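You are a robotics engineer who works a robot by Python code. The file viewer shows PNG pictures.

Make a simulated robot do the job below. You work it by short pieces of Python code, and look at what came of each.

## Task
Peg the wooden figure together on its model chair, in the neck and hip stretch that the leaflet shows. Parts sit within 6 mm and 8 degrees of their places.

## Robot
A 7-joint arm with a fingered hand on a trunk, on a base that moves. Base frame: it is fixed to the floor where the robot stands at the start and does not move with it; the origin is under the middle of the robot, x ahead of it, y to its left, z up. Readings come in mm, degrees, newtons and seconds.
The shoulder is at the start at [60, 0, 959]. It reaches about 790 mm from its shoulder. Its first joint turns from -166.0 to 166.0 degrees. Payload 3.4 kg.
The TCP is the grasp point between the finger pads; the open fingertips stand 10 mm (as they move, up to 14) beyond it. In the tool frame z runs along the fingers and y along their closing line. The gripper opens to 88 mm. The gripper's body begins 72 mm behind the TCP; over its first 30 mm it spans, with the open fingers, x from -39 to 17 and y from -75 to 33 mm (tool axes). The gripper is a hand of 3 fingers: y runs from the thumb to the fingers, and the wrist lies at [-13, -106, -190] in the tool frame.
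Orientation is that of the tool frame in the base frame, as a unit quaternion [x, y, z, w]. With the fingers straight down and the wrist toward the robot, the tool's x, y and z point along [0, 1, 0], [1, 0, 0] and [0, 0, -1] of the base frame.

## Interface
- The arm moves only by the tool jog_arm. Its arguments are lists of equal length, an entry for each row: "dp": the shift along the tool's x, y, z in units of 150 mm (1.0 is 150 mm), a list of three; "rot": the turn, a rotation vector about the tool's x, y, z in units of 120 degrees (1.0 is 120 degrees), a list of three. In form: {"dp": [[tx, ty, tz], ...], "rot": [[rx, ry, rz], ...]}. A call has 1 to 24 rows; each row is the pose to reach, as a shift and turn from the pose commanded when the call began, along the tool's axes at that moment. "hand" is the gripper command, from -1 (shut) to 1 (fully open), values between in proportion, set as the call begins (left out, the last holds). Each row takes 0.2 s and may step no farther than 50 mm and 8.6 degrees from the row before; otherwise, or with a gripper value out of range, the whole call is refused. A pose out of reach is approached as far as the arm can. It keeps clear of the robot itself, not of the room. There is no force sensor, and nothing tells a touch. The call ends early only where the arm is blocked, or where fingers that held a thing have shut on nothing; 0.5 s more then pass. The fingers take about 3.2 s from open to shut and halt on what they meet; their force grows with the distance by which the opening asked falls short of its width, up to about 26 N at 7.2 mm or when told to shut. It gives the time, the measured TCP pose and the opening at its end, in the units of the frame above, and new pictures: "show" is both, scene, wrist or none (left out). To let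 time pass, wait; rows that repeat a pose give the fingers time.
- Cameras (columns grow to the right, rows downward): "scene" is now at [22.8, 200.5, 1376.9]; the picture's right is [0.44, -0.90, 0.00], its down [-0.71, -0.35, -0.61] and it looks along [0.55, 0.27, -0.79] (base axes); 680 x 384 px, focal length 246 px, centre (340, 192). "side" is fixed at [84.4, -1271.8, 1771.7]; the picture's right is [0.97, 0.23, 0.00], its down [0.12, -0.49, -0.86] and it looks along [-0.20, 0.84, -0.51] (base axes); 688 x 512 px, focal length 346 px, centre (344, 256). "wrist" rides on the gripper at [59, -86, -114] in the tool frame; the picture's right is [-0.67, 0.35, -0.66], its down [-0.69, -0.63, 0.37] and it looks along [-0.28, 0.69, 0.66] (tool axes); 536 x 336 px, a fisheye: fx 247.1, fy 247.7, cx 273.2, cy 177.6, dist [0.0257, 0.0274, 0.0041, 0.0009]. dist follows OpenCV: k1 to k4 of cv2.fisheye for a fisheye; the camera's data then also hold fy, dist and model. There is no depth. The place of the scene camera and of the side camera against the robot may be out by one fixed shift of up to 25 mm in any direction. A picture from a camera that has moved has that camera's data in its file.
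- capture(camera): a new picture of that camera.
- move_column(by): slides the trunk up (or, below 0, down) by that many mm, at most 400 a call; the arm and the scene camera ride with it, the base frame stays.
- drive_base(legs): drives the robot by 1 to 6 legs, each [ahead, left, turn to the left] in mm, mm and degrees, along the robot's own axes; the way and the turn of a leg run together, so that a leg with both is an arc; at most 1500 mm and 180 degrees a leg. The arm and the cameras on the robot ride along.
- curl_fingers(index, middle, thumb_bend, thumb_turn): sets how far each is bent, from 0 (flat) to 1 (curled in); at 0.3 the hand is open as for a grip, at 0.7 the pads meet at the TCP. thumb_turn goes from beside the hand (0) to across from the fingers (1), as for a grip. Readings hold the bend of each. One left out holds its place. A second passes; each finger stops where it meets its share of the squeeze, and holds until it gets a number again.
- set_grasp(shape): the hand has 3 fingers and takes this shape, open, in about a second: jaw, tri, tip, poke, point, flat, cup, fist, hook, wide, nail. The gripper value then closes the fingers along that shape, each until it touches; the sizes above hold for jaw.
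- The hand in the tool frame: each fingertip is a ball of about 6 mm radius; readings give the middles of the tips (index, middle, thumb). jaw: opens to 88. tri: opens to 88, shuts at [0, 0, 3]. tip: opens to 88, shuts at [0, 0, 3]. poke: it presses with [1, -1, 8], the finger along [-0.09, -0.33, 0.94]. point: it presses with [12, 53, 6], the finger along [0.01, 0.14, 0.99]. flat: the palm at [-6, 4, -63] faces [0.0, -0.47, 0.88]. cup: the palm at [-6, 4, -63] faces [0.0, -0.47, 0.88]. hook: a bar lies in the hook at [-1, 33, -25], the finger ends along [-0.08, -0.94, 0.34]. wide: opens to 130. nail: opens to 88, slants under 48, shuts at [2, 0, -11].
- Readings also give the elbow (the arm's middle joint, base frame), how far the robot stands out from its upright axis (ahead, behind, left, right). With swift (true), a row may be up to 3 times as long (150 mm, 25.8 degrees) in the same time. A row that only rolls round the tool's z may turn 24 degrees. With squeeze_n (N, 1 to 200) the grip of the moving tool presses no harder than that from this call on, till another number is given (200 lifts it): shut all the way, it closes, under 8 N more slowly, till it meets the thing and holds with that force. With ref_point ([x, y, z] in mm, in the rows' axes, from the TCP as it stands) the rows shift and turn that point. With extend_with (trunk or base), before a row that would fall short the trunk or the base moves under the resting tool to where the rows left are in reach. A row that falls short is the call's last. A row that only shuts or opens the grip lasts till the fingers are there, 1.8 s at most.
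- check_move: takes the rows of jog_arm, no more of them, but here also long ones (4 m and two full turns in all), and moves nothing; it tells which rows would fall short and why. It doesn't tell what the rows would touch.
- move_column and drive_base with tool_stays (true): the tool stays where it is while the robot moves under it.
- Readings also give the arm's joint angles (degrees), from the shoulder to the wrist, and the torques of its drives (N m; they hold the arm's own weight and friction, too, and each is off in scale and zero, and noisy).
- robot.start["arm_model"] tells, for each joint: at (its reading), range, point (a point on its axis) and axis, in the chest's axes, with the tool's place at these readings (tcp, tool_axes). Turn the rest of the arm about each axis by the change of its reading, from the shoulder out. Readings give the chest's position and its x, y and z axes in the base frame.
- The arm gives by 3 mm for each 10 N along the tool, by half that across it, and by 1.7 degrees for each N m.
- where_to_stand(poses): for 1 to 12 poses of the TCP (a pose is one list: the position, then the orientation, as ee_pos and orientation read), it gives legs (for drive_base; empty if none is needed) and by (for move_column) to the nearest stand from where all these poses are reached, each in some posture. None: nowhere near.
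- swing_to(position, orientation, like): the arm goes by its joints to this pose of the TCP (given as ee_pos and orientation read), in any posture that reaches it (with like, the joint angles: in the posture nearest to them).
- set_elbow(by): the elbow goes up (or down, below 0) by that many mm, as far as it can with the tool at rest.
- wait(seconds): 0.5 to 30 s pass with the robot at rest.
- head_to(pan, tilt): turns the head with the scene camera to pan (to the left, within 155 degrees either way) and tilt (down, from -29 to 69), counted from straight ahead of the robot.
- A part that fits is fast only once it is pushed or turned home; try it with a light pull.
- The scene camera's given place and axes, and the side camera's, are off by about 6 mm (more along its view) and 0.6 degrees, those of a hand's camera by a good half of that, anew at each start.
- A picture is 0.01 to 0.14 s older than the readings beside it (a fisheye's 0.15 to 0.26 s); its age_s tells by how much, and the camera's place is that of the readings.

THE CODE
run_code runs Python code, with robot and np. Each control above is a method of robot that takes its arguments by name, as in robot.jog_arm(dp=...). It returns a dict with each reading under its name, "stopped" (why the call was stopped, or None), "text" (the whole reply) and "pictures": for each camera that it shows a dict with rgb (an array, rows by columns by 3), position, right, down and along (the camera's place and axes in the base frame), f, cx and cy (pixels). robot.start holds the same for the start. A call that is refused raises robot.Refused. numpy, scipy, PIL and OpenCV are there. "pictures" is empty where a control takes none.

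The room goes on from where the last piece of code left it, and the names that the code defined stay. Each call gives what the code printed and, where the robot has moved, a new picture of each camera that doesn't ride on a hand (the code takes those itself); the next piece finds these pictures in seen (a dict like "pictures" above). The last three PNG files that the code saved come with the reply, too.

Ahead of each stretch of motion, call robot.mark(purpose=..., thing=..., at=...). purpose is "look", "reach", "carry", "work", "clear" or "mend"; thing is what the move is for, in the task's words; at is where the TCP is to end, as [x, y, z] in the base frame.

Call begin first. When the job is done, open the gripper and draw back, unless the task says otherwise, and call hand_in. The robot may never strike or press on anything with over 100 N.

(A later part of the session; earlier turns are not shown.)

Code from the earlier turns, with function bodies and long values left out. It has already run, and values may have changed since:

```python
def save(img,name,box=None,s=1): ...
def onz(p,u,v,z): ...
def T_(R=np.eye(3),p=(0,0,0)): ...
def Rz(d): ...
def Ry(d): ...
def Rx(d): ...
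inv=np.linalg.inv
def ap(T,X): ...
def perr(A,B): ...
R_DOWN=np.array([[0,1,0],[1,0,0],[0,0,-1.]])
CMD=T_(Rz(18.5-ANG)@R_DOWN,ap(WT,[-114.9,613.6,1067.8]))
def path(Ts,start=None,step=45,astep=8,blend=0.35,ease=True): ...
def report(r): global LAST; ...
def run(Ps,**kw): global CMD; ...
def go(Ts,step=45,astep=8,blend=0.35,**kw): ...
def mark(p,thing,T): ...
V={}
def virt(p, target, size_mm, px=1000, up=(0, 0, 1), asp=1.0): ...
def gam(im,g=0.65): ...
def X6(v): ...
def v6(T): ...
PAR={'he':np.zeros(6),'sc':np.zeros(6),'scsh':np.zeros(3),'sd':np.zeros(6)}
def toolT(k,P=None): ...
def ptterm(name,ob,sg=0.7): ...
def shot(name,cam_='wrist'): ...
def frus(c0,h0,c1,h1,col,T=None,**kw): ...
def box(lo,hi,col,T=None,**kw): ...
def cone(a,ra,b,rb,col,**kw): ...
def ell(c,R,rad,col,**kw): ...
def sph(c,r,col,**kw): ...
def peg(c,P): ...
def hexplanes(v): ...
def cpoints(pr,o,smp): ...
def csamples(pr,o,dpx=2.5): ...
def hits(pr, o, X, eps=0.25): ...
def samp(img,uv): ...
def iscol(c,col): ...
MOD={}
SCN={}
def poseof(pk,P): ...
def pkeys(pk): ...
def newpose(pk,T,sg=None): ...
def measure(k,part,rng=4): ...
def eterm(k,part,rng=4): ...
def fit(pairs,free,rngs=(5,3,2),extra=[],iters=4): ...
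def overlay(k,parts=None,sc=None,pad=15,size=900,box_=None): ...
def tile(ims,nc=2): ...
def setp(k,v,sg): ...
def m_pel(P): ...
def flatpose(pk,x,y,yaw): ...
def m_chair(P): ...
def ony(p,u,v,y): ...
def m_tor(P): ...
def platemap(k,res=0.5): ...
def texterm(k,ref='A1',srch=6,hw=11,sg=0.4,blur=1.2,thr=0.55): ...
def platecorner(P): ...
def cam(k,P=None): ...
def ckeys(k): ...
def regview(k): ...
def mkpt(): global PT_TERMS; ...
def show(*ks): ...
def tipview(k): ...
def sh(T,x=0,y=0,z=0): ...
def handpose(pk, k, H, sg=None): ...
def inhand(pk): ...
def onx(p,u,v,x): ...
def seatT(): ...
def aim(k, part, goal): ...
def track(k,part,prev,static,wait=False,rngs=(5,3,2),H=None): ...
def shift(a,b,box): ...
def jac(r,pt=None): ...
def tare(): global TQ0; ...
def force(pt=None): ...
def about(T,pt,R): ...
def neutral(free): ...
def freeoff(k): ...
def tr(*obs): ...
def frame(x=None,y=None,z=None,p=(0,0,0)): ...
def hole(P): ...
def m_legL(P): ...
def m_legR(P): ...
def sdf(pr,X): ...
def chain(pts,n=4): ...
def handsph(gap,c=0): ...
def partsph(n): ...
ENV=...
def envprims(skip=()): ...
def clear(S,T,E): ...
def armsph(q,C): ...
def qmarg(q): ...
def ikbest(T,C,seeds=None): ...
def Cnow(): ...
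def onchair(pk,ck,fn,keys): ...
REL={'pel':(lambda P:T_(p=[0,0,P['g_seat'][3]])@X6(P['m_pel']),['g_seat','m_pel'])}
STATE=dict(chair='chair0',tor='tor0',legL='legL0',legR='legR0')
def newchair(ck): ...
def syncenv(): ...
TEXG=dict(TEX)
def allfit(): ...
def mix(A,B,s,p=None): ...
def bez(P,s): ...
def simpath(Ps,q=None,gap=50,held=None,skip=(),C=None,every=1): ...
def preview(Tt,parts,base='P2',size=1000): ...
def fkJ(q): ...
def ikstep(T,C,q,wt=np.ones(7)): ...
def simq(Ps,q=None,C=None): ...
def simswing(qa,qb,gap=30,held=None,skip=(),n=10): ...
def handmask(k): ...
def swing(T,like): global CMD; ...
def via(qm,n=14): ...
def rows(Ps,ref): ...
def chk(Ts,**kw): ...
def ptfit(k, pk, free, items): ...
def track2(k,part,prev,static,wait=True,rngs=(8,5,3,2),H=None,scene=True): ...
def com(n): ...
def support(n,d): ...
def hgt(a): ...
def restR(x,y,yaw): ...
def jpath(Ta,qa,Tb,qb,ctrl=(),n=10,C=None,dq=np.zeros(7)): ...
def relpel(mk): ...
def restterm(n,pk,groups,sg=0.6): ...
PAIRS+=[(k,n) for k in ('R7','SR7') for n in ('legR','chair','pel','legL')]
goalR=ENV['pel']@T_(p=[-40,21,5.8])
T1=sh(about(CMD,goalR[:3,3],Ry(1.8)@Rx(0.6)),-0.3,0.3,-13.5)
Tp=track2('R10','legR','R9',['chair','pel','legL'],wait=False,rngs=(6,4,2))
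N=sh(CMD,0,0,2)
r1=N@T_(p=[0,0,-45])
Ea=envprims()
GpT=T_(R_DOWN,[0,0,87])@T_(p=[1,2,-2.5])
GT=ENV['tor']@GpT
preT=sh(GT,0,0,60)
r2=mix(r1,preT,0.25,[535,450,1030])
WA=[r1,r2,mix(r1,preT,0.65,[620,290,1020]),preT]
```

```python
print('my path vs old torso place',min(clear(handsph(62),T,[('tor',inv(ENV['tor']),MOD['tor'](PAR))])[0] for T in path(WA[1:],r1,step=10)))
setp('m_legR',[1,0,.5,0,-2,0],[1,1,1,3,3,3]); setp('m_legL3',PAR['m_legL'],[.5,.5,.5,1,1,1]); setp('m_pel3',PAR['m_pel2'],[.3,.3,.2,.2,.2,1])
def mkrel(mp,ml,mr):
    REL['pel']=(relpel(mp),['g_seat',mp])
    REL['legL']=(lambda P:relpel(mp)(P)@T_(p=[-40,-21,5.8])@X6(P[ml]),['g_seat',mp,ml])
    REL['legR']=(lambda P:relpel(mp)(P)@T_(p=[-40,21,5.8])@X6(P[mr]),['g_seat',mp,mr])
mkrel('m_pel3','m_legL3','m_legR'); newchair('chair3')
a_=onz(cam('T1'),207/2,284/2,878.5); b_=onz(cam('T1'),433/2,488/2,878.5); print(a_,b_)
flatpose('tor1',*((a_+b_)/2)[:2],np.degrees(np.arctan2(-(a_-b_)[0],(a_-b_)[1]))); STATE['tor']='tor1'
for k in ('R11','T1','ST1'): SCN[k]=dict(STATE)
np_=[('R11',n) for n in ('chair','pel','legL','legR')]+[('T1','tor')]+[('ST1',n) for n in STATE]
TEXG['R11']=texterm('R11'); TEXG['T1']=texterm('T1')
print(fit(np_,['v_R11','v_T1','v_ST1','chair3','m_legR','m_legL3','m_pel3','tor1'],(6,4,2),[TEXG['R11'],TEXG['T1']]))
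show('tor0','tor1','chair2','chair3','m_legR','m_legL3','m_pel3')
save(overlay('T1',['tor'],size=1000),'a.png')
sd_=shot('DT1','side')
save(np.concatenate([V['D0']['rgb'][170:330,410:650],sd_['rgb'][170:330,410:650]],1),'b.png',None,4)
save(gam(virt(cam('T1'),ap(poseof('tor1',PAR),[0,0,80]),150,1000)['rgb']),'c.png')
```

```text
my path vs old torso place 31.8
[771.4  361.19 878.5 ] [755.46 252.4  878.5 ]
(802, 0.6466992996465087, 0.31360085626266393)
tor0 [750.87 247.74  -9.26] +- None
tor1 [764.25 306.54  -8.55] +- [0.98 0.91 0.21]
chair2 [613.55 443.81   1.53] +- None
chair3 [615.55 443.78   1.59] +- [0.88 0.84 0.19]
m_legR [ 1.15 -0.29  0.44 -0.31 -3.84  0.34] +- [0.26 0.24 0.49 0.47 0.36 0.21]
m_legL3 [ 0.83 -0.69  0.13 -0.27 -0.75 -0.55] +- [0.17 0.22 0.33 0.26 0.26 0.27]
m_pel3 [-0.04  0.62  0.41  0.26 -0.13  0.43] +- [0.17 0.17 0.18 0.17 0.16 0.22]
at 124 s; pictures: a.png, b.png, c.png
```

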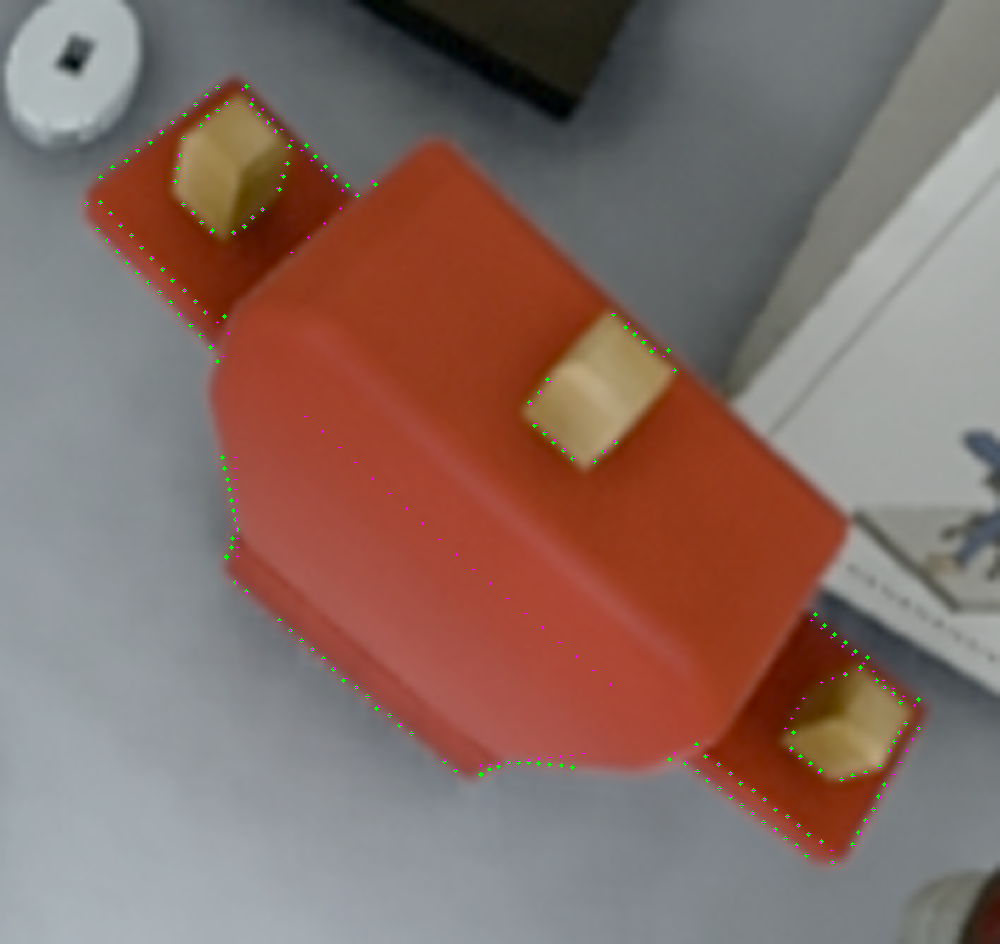

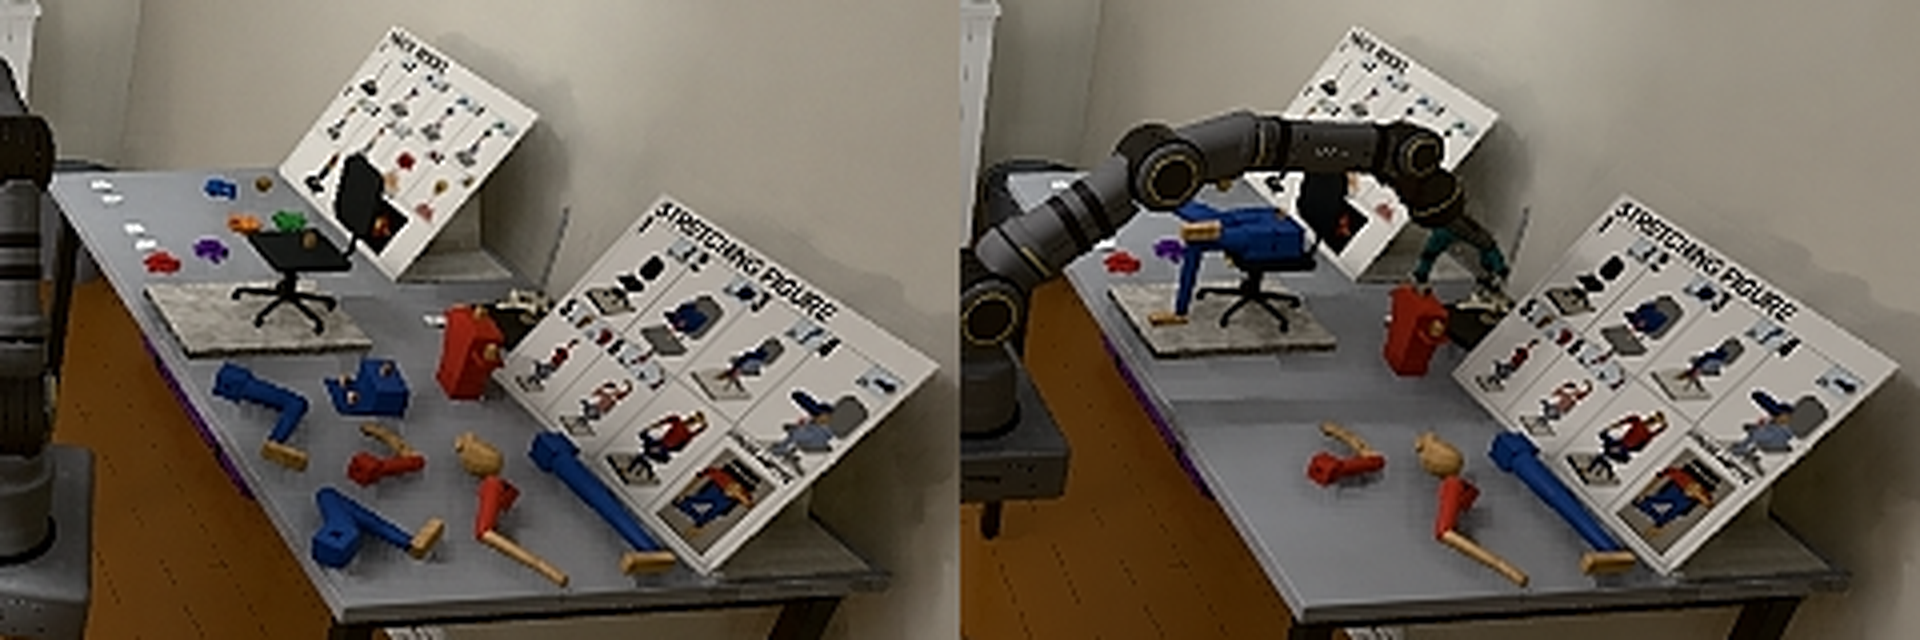

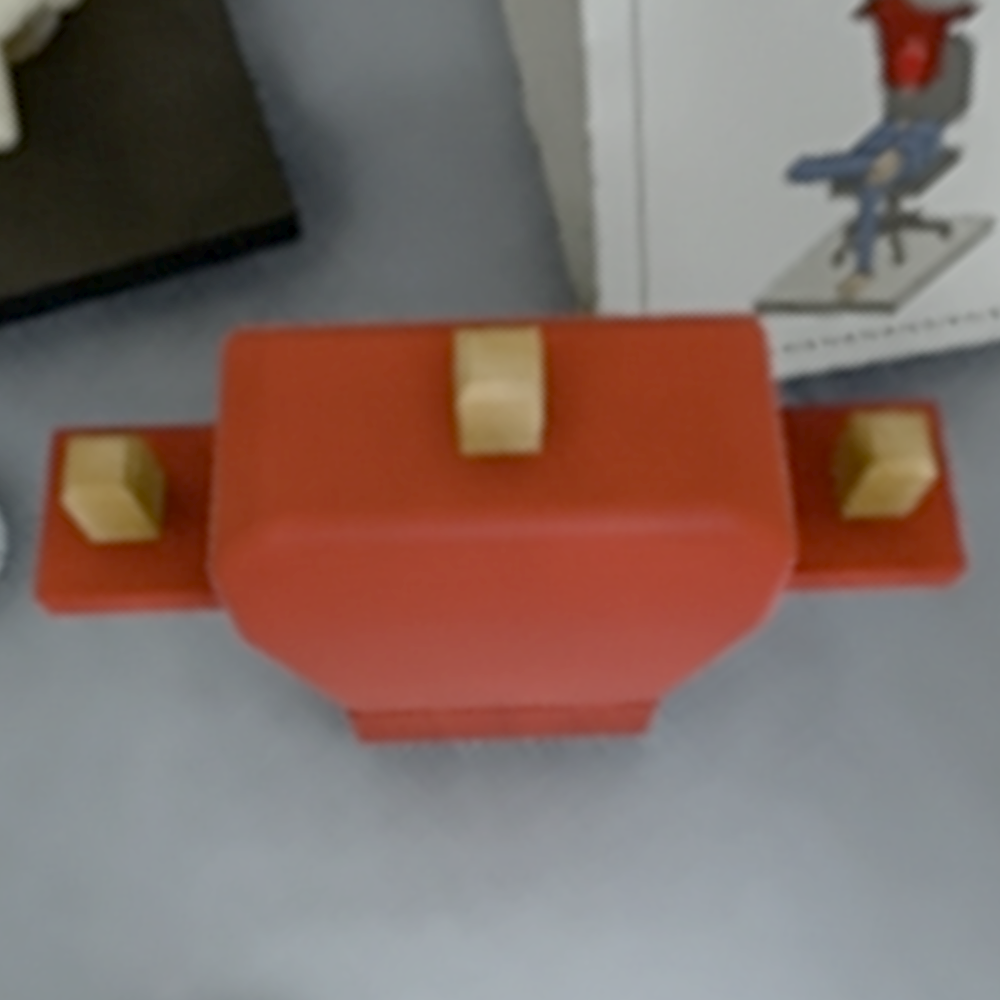

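```python
setp('g_tor',[17.7,28.8,20, 20,39,75, 18,39,100, 15,34,108.3],[1,1,2, 2,1.5,6, 2,1.5,4, 2,3,1])
setp('g_tor3',[0,0,0],[1.5,1.5,1.5]); setp('g_tor2',[13,67.5,74.3,82.2,55,0,0],[1,1,1,1,1,1,1])
def m_tor(P):
    g=P['g_tor'].reshape(4,3); c=np.r_[0,P['g_tor3']]; sa,sw,s0_,s1,py,px,nx=P['g_tor2']; w2=g[1,1]
    L=[box([-g[0,0],-g[0,1],0],g[0],'red',skip=[4,5,6,7])]
    L+=[frus([c[i],0,g[i,2]],g[i,:2],[c[i+1],0,g[i+1,2]],g[i+1,:2],'red',sil=True,sg=2,skip=[0,1,2,3]+([4,5,6,7] if i<2 else [])) for i in range(3)]
    L+=[box([px-sa,w2-3,s0_],[px+sa,sw,s1],'red',skip=[0,4,8,9]),box([px-sa,-sw,s0_],[px+sa,-w2+3,s1],'red',skip=[2,6,10,11])]
    return L+peg([nx,0,g[3,2]],P)+peg([px,py,s1],P)+peg([px,-py,s1],P)
MOD['tor']=m_tor
PAIRS+=np_
pt=[p for p in PAIRS if p[1]=='tor']
print(fit(pt,['g_tor','g_tor2','g_tor3','tor0','tor1'],(4,3,2))); allfit()
show('g_tor','g_tor2','g_tor3','tor1','chair3','m_legR'); syncenv(); print(perr(toolT('T1'),CMD))
save(tile([overlay(k,['tor'],size=600,pad=5) for k in ('T1','P2','P1','L13','A4','R2')],3),'a.png')
```

```text
(2023, 0.628764721553876, 0.2549628830112853)
(12276, 0.565842270919043, 0.23808867054549937)
g_tor [ 17.67  28.75  26.64  18.46  38.78  81.13  17.89  38.42 100.63  12.32  29.56 107.99] +- [0.19 0.08 0.94 0.7  0.35 1.9  0.91 0.39 0.67 0.94 0.54 0.21]
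g_tor2 [13.45 67.49 74.2  81.96 55.06 -0.22 -0.22] +- [0.07 0.12 0.17 0.17 0.1  0.21 0.25]
g_tor3 [-0.46 -0.49  0.  ] +- [0.65 0.76 0.92]
tor1 [763.93 306.68  -8.59] +- [1.09 0.97 0.21]
chair3 [615.54 443.78   1.58] +- [0.96 0.9  0.2 ]
m_legR [ 1.12 -0.28  0.55 -0.32 -3.86  0.31] +- [0.33 0.3  0.58 0.55 0.49 0.32]
[ 4.82  1.53 -0.    0.14 -0.03 -0.12]
at 124 s; pictures: a.png
```

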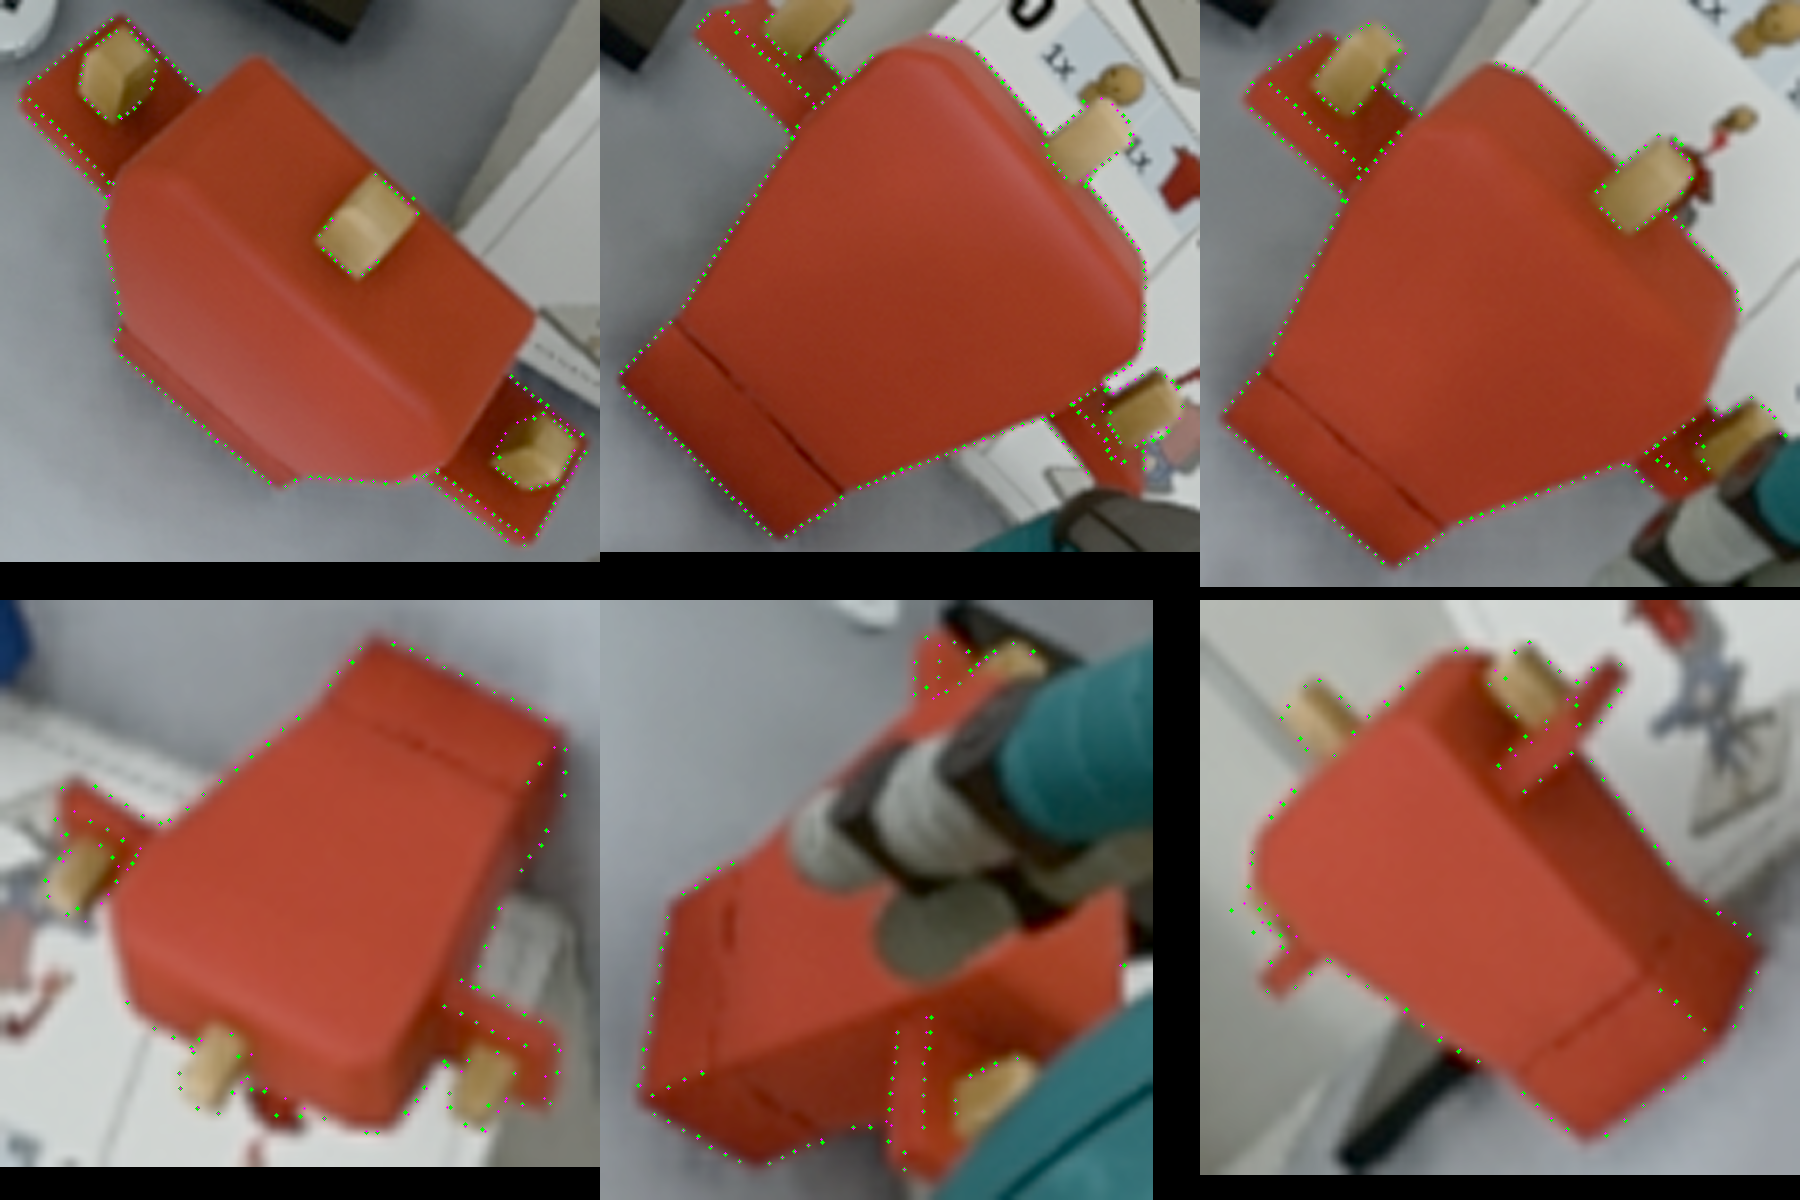

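```python
setp('g_tor3',[0,0,0],.05); v_=PAR['g_tor2'].copy(); v_[5:]=0; setp('g_tor2',v_,[1,1,1,1,1,.05,.05])
goalT=ENV['pel']@T_(p=[0,0,PAR['g_pel'][2]]); E0=envprims(['tor'])
for rl in (0,15,25):
    GpT=T_(Rx(rl)@R_DOWN,[0,0,88])@T_(p=[1,1.5,-2.5]); GT=ENV['tor']@GpT; PUT=goalT@GpT
    print(rl,clear(handsph(58),GT,E0),ikbest(GT,Cnow()),clear(handsph(58),PUT,E0),ikbest(PUT,Cnow()),clear(handsph(58),GT,envprims()))
GpT=T_(Rx(20)@R_DOWN,[0,0,88])@T_(p=[1,1.5,-2.5]); GT=ENV['tor']@GpT; PUT=goalT@GpT
WA=[GT@T_(p=[0,0,-48]),GT]; q=simpath(path(WA,step=25),None,60)
b2=sh(PUT,-8,-25,32)
WB=[sh(GT,0,-12,35),sh(GT,-60,-20,130),sh(PUT,-5,-125,35),b2]
simpath(path(WB,GT),q,30,('tor',inv(GpT)),['tor'])
save(preview(sh(PUT,0,0,20),dict(tor=sh(goalT,0,0,20),pel=ENV['pel'],chair=ENV['chair'],legL=ENV['legL'],legR=ENV['legR']),'R2'),'a.png')
```

```text
0 (-1.0, 'chair', [60.0, -90.0, -116.0]) (array([-26.,  57., -40.,  50.,  27.,  45.,   9.]), 547) (10.3, 'chair', [-9.0, 35.0, 3.0]) (array([-55.,  25., -38.,  69.,   2.,  56.,  22.]), 510) (-1.0, 'chair', [60.0, -90.0, -116.0])
15 (28.6, 'chair', [60.0, -90.0, -116.0]) (array([-19.,  51., -29.,  59.,  38.,  38.,  -1.]), 532) (9.3, 'chair', [-9.0, 35.0, 3.0]) (array([-25.,  16.,  -4.,  78.,   0.,  47.,  26.]), 488) (4.0, 'tor', [0.0, -36.0, -2.0])
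25 (44.6, 'room', [6.0, 35.0, 3.0]) (array([-14.,  49., -23.,  63.,  51.,  36., -11.]), 524) (8.8, 'chair', [-9.0, 35.0, 3.0]) (array([15., 16., 41., 84., -5., 40., 30.]), 472) (4.0, 'tor', [0.0, -36.0, -2.0])
0 [755. 257. 927.] [-4. 44. -3. 53. -3. 46. 15.] 0.0 hand (41.5, 'tor') arm (186.7, 'legR') 
1 [759. 272. 923.] [-1. 44.  1. 55.  2. 43. 14.] 0.0 hand (35.7, 'tor') arm (188.7, 'legR') 
2 [762. 286. 917.] [ 2. 44.  5. 57.  7. 39. 12.] 0.0 hand (28.7, 'tor') arm (189.3, 'legR') 
3 [764. 296. 902.] [ 2. 45.  6. 59.  8. 36. 12.] 0.0 hand (17.7, 'tor') arm (176.1, 'pel') 
4 [765. 303. 882.] [ 1. 46.  6. 60.  8. 33. 12.] 0.0 hand (5.0, 'tor') arm (158.0, 'tor') 
5 [765. 307. 871.] [ 1. 47.  6. 61.  8. 32. 12.] 0.0 hand (4.5, 'tor') arm (148.7, 'tor') 
0 [765. 299. 894.] [ 2. 46.  6. 59.  8. 35. 12.] 0.0 hand (53.3, 'chair') arm (169.2, 'pel') ('part', (22.7, 'room'))
1 [751. 293. 930.] [ 3. 40.  6. 62.  9. 38. 12.] 0.0 hand (70.0, 'chair') arm (194.6, 'legR') ('part', (58.3, 'room'))
2 [729. 290. 964.] [ 3. 33.  7. 66.  9. 40. 12.] 0.0 hand (95.2, 'chair') arm (215.9, 'legR') ('part', (62.2, 'chair'))
3 [705. 290. 996.] [ 4. 27.  7. 71.  9. 43. 13.] 0.0 hand (95.4, 'chair') arm (247.8, 'legL') ('part', (45.4, 'chair'))
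4 [ 676.  297. 1022.] [ 6. 20.  9. 75. 11. 45.  9.] 0.0 hand (93.4, 'chair') arm (266.2, 'room') ('part', (32.6, 'chair'))
5 [ 645.  308. 1045.] [ 7. 14. 10. 80. 14. 48.  6.] 0.0 hand (86.6, 'chair') arm (266.2, 'room') ('part', (30.8, 'chair'))
6 [ 619.  324. 1063.] [ 7.  9. 12. 82. 16. 51.  4.] 0.0 hand (82.0, 'chair') arm (266.2, 'room') ('part', (49.3, 'chair'))
7 [ 610.  358. 1067.] [ 3.  8. 13. 82. 12. 50. 10.] 0.0 hand (65.3, 'chair') arm (266.2, 'room') ('part', (38.2, 'pel'))
8 [ 609.  399. 1066.] [-2. 10. 14. 81.  6. 49. 18.] 0.0 hand (51.3, 'chair') arm (266.2, 'room') ('part', (22.4, 'pel'))
9 [ 609.  419. 1066.] [-5. 11. 15. 79.  3. 48. 23.] 0.0 hand (47.1, 'chair') arm (266.2, 'room') ('part', (17.0, 'pel'))
at 124 s; pictures: a.png
```

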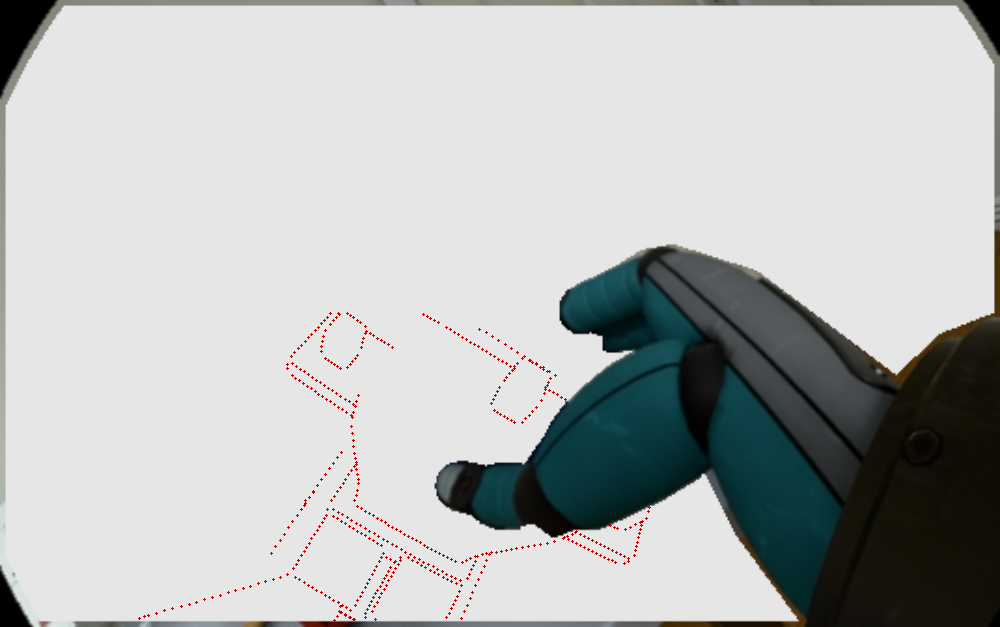

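```python
GTc=sh(GT,-3.5,-1,-0.5)
mark('reach','torso',GTc)
go([GTc@T_(p=[0,0,-45])],step=30)
shot('T2'); flatpose('tor2',*PAR['tor1']); SCN['T2']=dict(STATE,tor='tor2')
r_=fit([('T2','tor')],['tor2'],(8,5,2)); d=PAR['tor2']-PAR['tor1']; print(r_,d)
if r_[0]>100 and np.abs(d).max()<5:
    go([GTc],step=20)
    run([CMD],hand=-1,squeeze_n=16)
    mark('carry','torso',PUT)
    go([sh(CMD,0,-12,35)],step=20)
    Tp=track('T3','tor','T2',['chair'],H=inv(GpT),rngs=(10,7,4,2)); print(ap(inv(inhand('tor_T3')),V['T3']['tips']))
    save(overlay('T3',box_=(0,0,536,336),size=1340),'a.png')
```

```text
t 125.9 stopped None pos [762.36 290.68 913.3 ] err [ 2.74  0.36  0.15 -0.09 -0.08 -0.15] gap 62.0 
 q [2.8, 44.6, 6.4, 57.7, 8.4, 37.9, 11.7] tq [-0.17, -11.18, 0.5, -6.71, 0.13, -0.39, -0.04] 
 tips [[4.7, 36.5, 3.2], [-8.5, 37.0, 3.2], [-0.1, -37.1, 2.4]] elbow [ 335.87  216.01 1119.2 ]
T2 tool err by camera [ 2.48 -0.18 -0.47 -0.04 -0.01 -0.2 ]
(128, 0.5891305834981452, 0.307851153215271) [-1.59 -0.93  0.05]
t 127.1 stopped None pos [764.7  305.57 871.8 ] err [ 2.78  0.03  0.94 -0.09 -0.08 -0.15] gap 62.0 
 q [0.9, 47.4, 6.0, 60.7, 8.1, 32.0, 12.5] tq [-0.49, -10.47, 0.24, -6.69, 0.11, -0.39, -0.01] 
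 tips [[4.7, 36.5, 3.2], [-8.5, 37.0, 3.2], [-0.1, -37.1, 2.4]] elbow [ 344.18  219.34 1111.5 ]
t 128.8 stopped None pos [764.89 305.83 871.4 ] err [ 2.97  0.29  0.54 -0.04  0.09 -0.2 ] gap 34.5 
 q [0.9, 47.5, 6.0, 60.6, 8.1, 31.9, 12.5] tq [-0.23, -10.84, 0.24, -6.83, 0.09, -0.28, -0.05] 
 tips [[4.4, 22.0, 2.5], [-10.5, 23.2, 3.0], [0.7, -24.3, 3.7]] elbow [ 344.29  222.98 1110.2 ]
t 129.9 stopped None pos [762.68 295.61 907.  ] err [ 0.76  2.08  1.14 -0.04  0.09 -0.2 ] gap 33.1 
 q [2.2, 45.4, 6.1, 57.6, 8.3, 37.3, 12.1] tq [-0.25, -12.06, 0.46, -8.24, 0.24, -0.47, 0.05] 
 tips [[5.5, 21.3, 4.2], [-10.0, 22.2, 2.6], [0.7, -26.5, 3.7]] elbow [ 338.48  214.97 1116.2 ]
T3 tool err by camera [ 1.82  0.6   0.32 -0.11  0.09 -0.18]
part fit (227, 0.5681421692587542, 0.37611929035468544) slip [-1.16 -1.9  -0.17 -0.93 -0.57 -0.53] sd [0.09 0.12 0.12 0.08 0.07 0.06] 
view fit (16, 0.5396701465839502, 0.29276217232976937) tool err [ 3.62  1.16  0.51 -0.05 -0.07 -0.27] sd [1.04 0.81 0.89 0.19 0.17 0.17]
[[ 24.77   7.38  88.69]
 [ 25.77  -7.66  84.63]
 [-23.     2.27  87.91]]
at 130 s; pictures: scene, side, a.png
```

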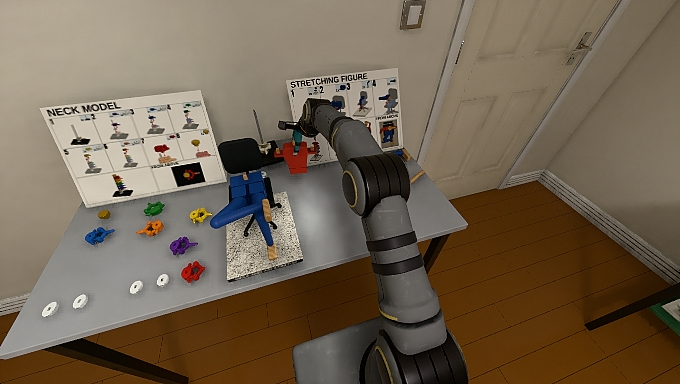

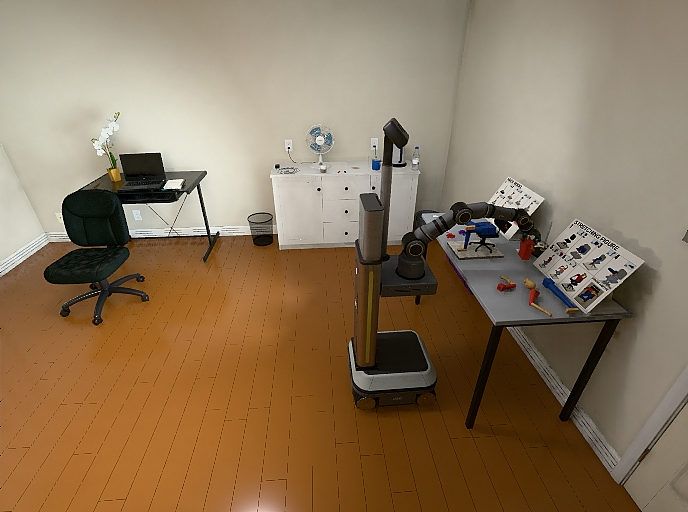

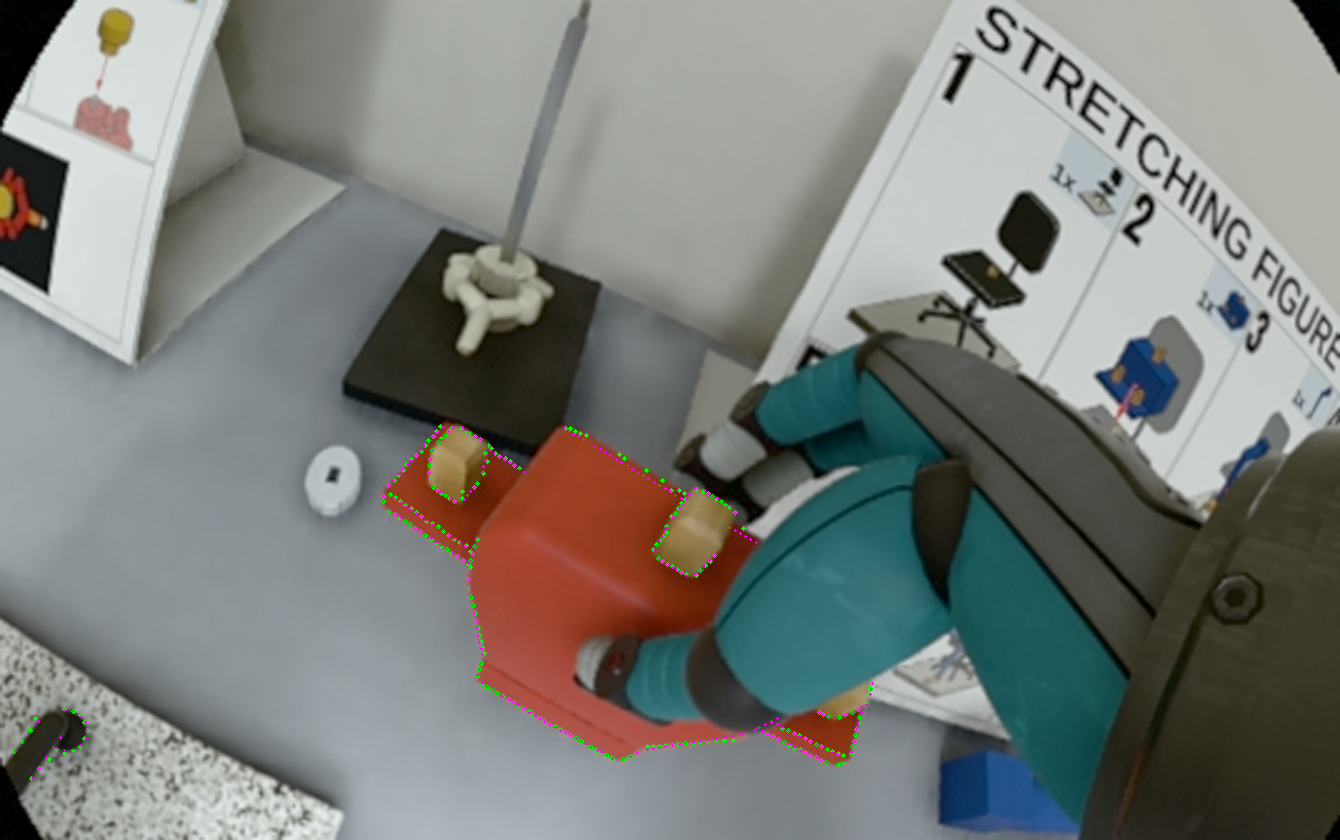

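```python
H=inhand('tor_T3'); PUT=sh(goalT@inv(H),-1,-0.5,-0.5)
WB=[sh(GT,-55,-30,130),sh(PUT,-8,-135,38),sh(PUT,0,-20,32),sh(PUT,0,0,23)]
go(WB,step=40)
Tp=track2('T4','tor','T3',['chair','pel','legL','legR'],rngs=(6,4,2))
print('rel',v6(inv(goalT)@Tp)); tare()
save(tile([overlay('T4',size=1000,box_=(60,60,420,336)),overlay('ST4',['tor','pel'],size=800)]),'a.png')
```

```text
t 133.4 stopped None pos [ 622.44  442.3  1057.6 ] err [ 4.75 -1.67  1.33  0.19  0.18 -0.09] gap 32.1 
 q [-7.4, 17.1, 14.7, 73.3, 1.2, 49.0, 25.0] tq [-0.17, -8.14, 0.43, -8.26, 0.27, -0.5, -0.01] 
 tips [[5.5, 21.3, 4.2], [-10.0, 22.2, 2.6], [-1.7, -26.7, 1.8]] elbow [ 231.37  239.49 1195.  ]
t 133.9 stopped None pos [ 622.53  442.27 1057.6 ] err [ 4.84 -1.7   1.33  0.19  0.18 -0.09] gap 32.1 
 q [-7.4, 17.1, 14.7, 73.3, 1.3, 49.0, 25.0] tq [-0.39, -8.44, 0.46, -7.82, 0.19, -0.56, 0.03] 
 tips [[5.5, 21.3, 4.2], [-10.0, 22.2, 2.6], [-1.7, -26.7, 1.8]] elbow [ 231.37  239.49 1195.  ]
T4 tool err by camera [ 4.42 -0.94  0.91  0.17  0.21 -0.08]
part fit (216, 0.6033315956187036, 0.42150045721638196) slip [-0.43 -1.45 -0.33 -0.76  0.32  1.52] sd [0.09 0.12 0.12 0.08 0.07 0.06] 
view fit (175, 0.670782832973536, 0.2973083411606163) tool err [ 6.57 -0.21  1.3   0.2  -0.02 -0.16] sd [0.54 0.61 0.49 0.14 0.11 0.1 ]
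with scene (300, 0.6761244221697567, 0.4075433680329303) [ 0.01 -0.03  0.07 -0.02 -0.02  0.01]
tips in part [[24.9, 7.0, 89.2], [25.6, -8.0, 84.9], [-23.2, 0.2, 89.0]]
rel [ 5.22 -1.95 23.52 -0.59  0.27  1.37]
at 134 s; pictures: scene, side, a.png
```

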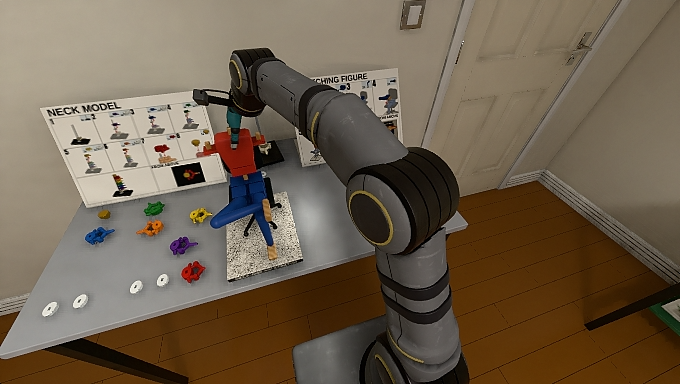

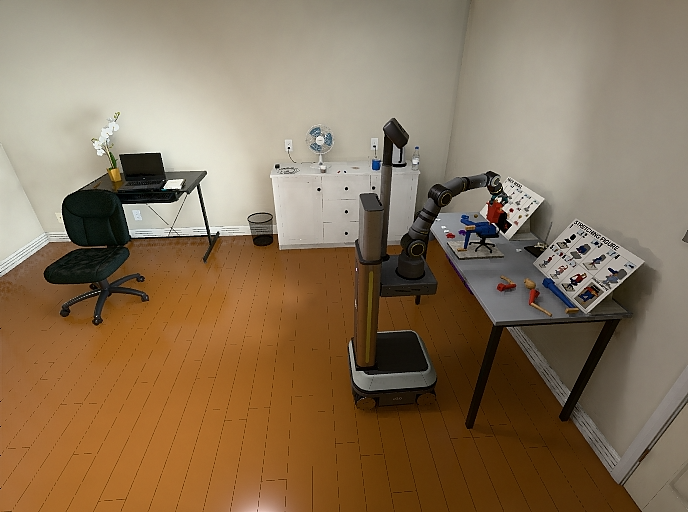

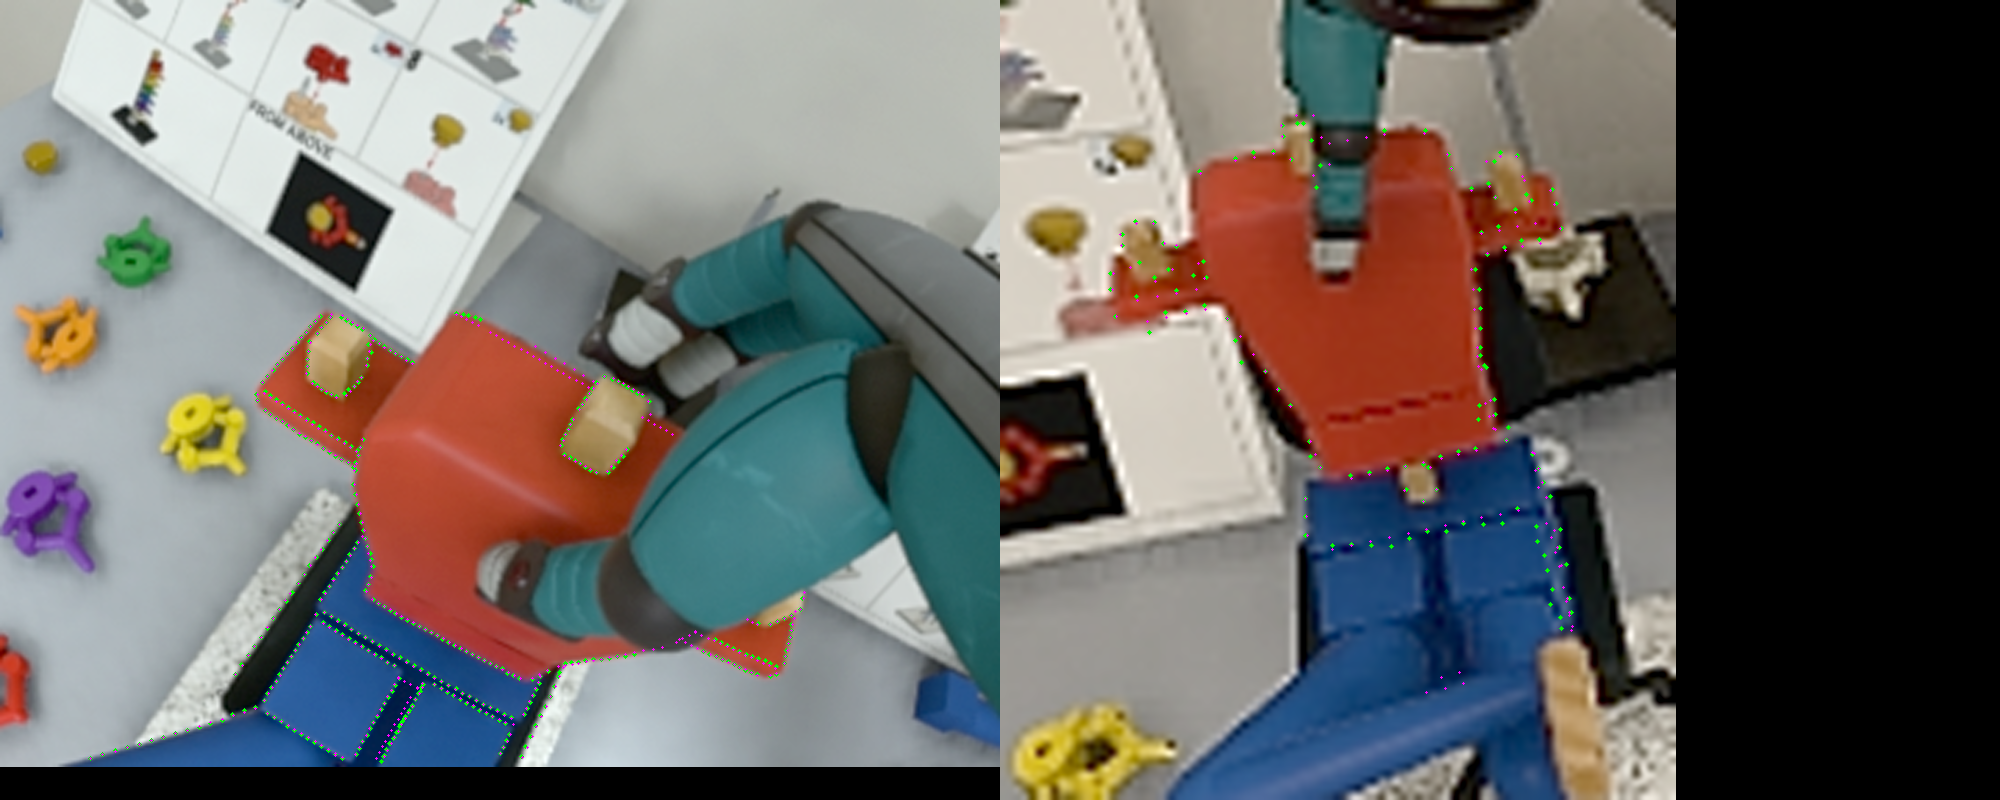

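```python
T1=sh(aim('T4','tor',sh(goalT,0,0,18.5)),0.7,0,0)
go([T1],step=3,astep=1)
Tp=track2('T5','tor','T4',['chair','pel','legL','legR'],rngs=(4,3,2))
print('rel',v6(inv(goalT)@Tp)); tare()
```

```text
t 135.3 stopped None pos [ 615.65  444.04 1051.6 ] err [ 2.85 -0.75  0.33 -0.01  0.14 -0.2 ] gap 32.1 
 q [-8.0, 14.8, 14.3, 77.6, 0.5, 46.3, 27.5] tq [-0.59, -8.54, 0.21, -7.82, 0.05, -0.52, 0.09] 
 tips [[3.6, 21.5, 3.4], [-10.2, 21.3, 2.5], [1.6, -26.6, 2.7]] elbow [ 222.43  241.09 1200.7 ]
t 135.8 stopped None pos [ 615.62  443.95 1051.6 ] err [ 2.82 -0.85  0.33 -0.01  0.14 -0.2 ] gap 32.1 
 q [-8.0, 14.8, 14.3, 77.6, 0.5, 46.4, 27.5] tq [-0.06, -8.29, 0.24, -8.12, 0.18, -0.56, 0.06] 
 tips [[5.0, 20.4, 3.2], [-8.7, 22.4, 2.8], [1.4, -26.5, 2.5]] elbow [ 222.43  241.09 1200.7 ]
T5 tool err by camera [ 3.3  -0.06  1.09 -0.05  0.08 -0.22]
part fit (221, 0.7075111264559885, 0.3390152197215165) slip [-1.23  2.09  0.27  0.98  0.75 -1.94] sd [0.09 0.11 0.11 0.08 0.07 0.06] 
view fit (186, 0.5010650373204047, 0.27407589254589615) tool err [ 4.57  0.36  0.45 -0.09 -0.04 -0.3 ] sd [0.51 0.58 0.44 0.14 0.11 0.1 ]
with scene (306, 0.7397035064834019, 0.37661599451270333) [-0.02  0.01  0.06  0.01 -0.01 -0.01]
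tips in part [[23.9, 6.4, 89.8], [26.2, -6.5, 85.4], [-22.9, 2.0, 88.8]]
rel [-2.48  2.36 17.98  0.71  0.73 -2.09]
at 136 s; pictures: scene, side
```

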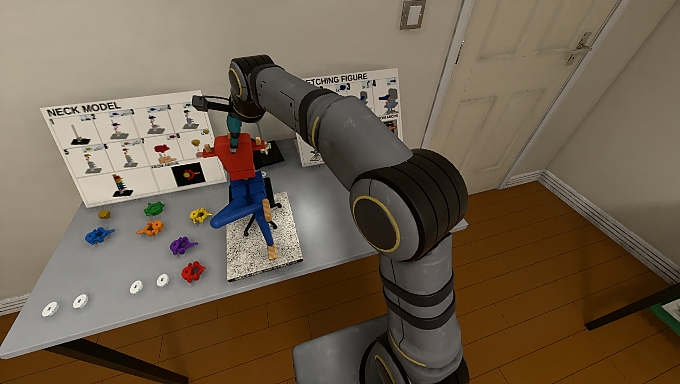

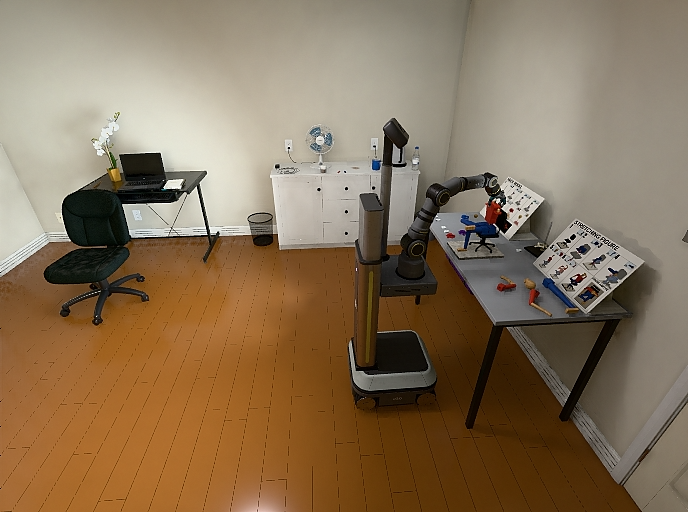

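```python
T1=sh(mix(CMD,aim('T5','tor',sh(goalT,0,0,18)),0.7),0,0,-1)
mark('work','torso',sh(T1,0,0,-17))
run([T1]+path([sh(T1,0,0,-7)],T1,step=2.5))
print('F',force())
Tp=track2('T6','tor','T5',['chair','pel','legL','legR'],rngs=(5,3,2),wait=False)
print('rel',v6(inv(goalT)@Tp))
```

```text
t 137.4 stopped None pos [ 616.04  442.97 1045.6 ] err [ 2.25 -1.16  2.28  0.21  0.18 -0.17] gap 31.7 
 q [-7.1, 14.7, 14.8, 79.4, 1.9, 44.4, 24.7] tq [-0.46, -7.91, 0.47, -7.75, 0.2, -0.51, 0.04] 
 tips [[5.0, 20.4, 3.2], [-10.6, 21.5, 2.4], [-1.0, -25.5, 1.8]] elbow [ 222.43  241.09 1199.4 ]
F [-0.15 -0.63  0.74]
T6 tool err by camera [ 2.02 -0.57  0.81  0.23  0.07 -0.25]
part fit (221, 0.5884003991652257, 0.34696642310257975) slip [ 1.4  -0.45 -0.55  0.28 -0.96  2.06] sd [0.09 0.11 0.12 0.07 0.07 0.06] 
view fit (199, 0.5628167708976594, 0.3068649984763001) tool err [ 3.82 -0.16  0.57  0.29 -0.07 -0.36] sd [0.5  0.55 0.41 0.14 0.11 0.09]
with scene (299, 0.6317781330410321, 0.3243781892921148) [ 0.02 -0.01  0.04 -0.02 -0.02 -0.01]
tips in part [[24.3, 6.5, 89.9], [25.1, -8.4, 85.2], [-21.7, 1.2, 89.5]]
rel [-0.02  0.34  9.59  0.84 -0.81  1.35]
at 137 s; pictures: scene, side
```

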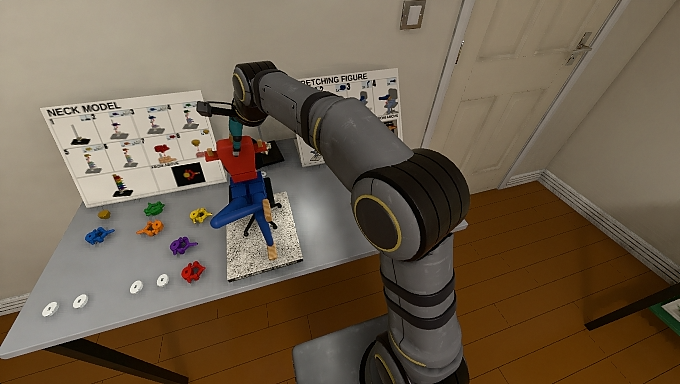

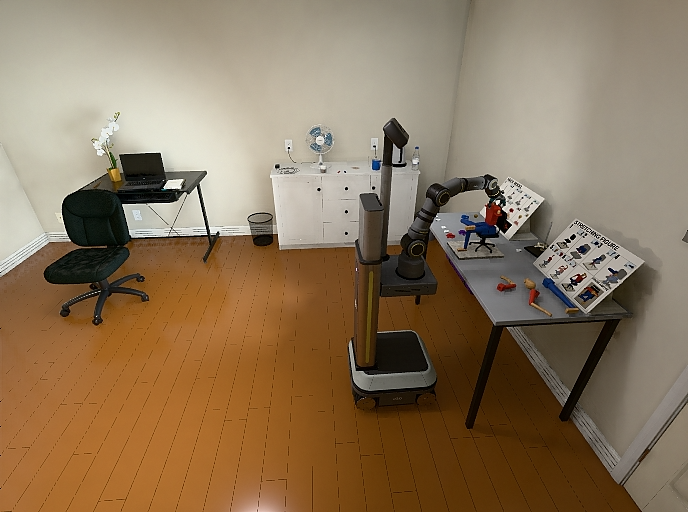

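```python
N=sh(about(CMD,goalT[:3,3]+[0,0,10],Rx(-.4)@Ry(.4)@Rz(-.8)),0,0,-9.6)
Pp=sh(about(N,N[:3,3],Ry(2)@Rx(.7)),0,0,-9.5)
run(path([N],step=3.3,ease=False)+path([Pp],N,step=3.3),hand=-1,squeeze_n=200)
print('F',force())
Tp=track2('T7','tor','T6',['chair','pel','legL','legR'],rngs=(5,3,2),wait=False)
print('rel',v6(inv(goalT)@Tp))
go([N,sh(N,0,0,2.5)],step=4)
print('F',force())
Tp=track2('T8','tor','T7',['chair','pel','legL','legR'],rngs=(5,3,2),wait=False)
print('rel',v6(inv(goalT)@Tp))
```

```text
t 139.3 stopped None pos [ 616.92  443.43 1034.1 ] err [ 2.5  -1.36  9.87  0.25 -0.79 -0.17] gap 28.3 
 q [-7.4, 16.0, 14.5, 79.5, 1.8, 44.2, 25.8] tq [-0.34, -1.75, -0.62, 0.49, -0.74, 1.24, -0.19] 
 tips [[3.9, 19.8, 2.5], [-9.7, 21.0, 2.5], [1.2, -26.6, 2.4]] elbow [ 226.48  238.64 1197.6 ]
F [-0.98  0.2  16.35]
T7 tool err by camera [ 4.3  -0.23  8.65  0.31 -0.87 -0.24]
part fit (218, 0.6520396647861636, 0.3758192631998757) slip [ 0.22 -1.84  0.93 -1.63 -0.28 -2.75] sd [0.09 0.12 0.12 0.08 0.07 0.06] 
view fit (169, 0.4903168364490098, 0.34140694130346233) tool err [ 5.44  0.27  8.68  0.27 -0.98 -0.25] sd [0.48 0.55 0.4  0.14 0.11 0.1 ]
with scene (298, 0.6774979146841826, 0.392333649724976) [ 0.01 -0.03 -0.02 -0.03 -0.   -0.03]
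tips in part [[23.6, 5.6, 89.3], [25.1, -6.9, 84.2], [-22.7, 1.7, 89.0]]
rel [ 0.14 -0.01 -0.44 -0.48  0.4  -2.11]
t 140.6 stopped None pos [ 616.59  444.37 1037.  ] err [ 2.17 -0.41  0.77  0.05  0.1  -0.24] gap 27.4 
 q [-8.1, 14.8, 14.2, 80.3, 0.3, 43.7, 26.6] tq [-0.54, -8.27, 0.53, -8.29, 0.3, -0.43, 0.04] 
 tips [[3.9, 19.8, 2.5], [-10.0, 20.2, 4.0], [-0.7, -25.8, 2.8]] elbow [ 222.66  240.17 1203.  ]
F [ 1.02 -0.34 -0.39]
T8 tool err by camera [ 2.08 -0.4   0.22  0.06  0.05 -0.25]
part fit (220, 0.5751065919680288, 0.3385464977355665) slip [-0.5   1.4  -1.23  1.36  0.42  1.51] sd [0.09 0.12 0.12 0.08 0.07 0.06] 
view fit (170, 0.5775131110343046, 0.3409818540516938) tool err [ 4.07  0.33 -1.04  0.11 -0.05 -0.32] sd [0.47 0.55 0.4  0.14 0.11 0.1 ]
with scene (299, 0.6380971049908717, 0.36744327357844386) [ 0.01 -0.02  0.05 -0.01 -0.02 -0.  ]
tips in part [[23.6, 5.8, 90.6], [24.0, -6.7, 84.2], [-22.0, 1.4, 89.0]]
rel [-0.02  0.04  0.59 -0.02 -0.26 -0.67]
at 141 s; pictures: scene, side
```

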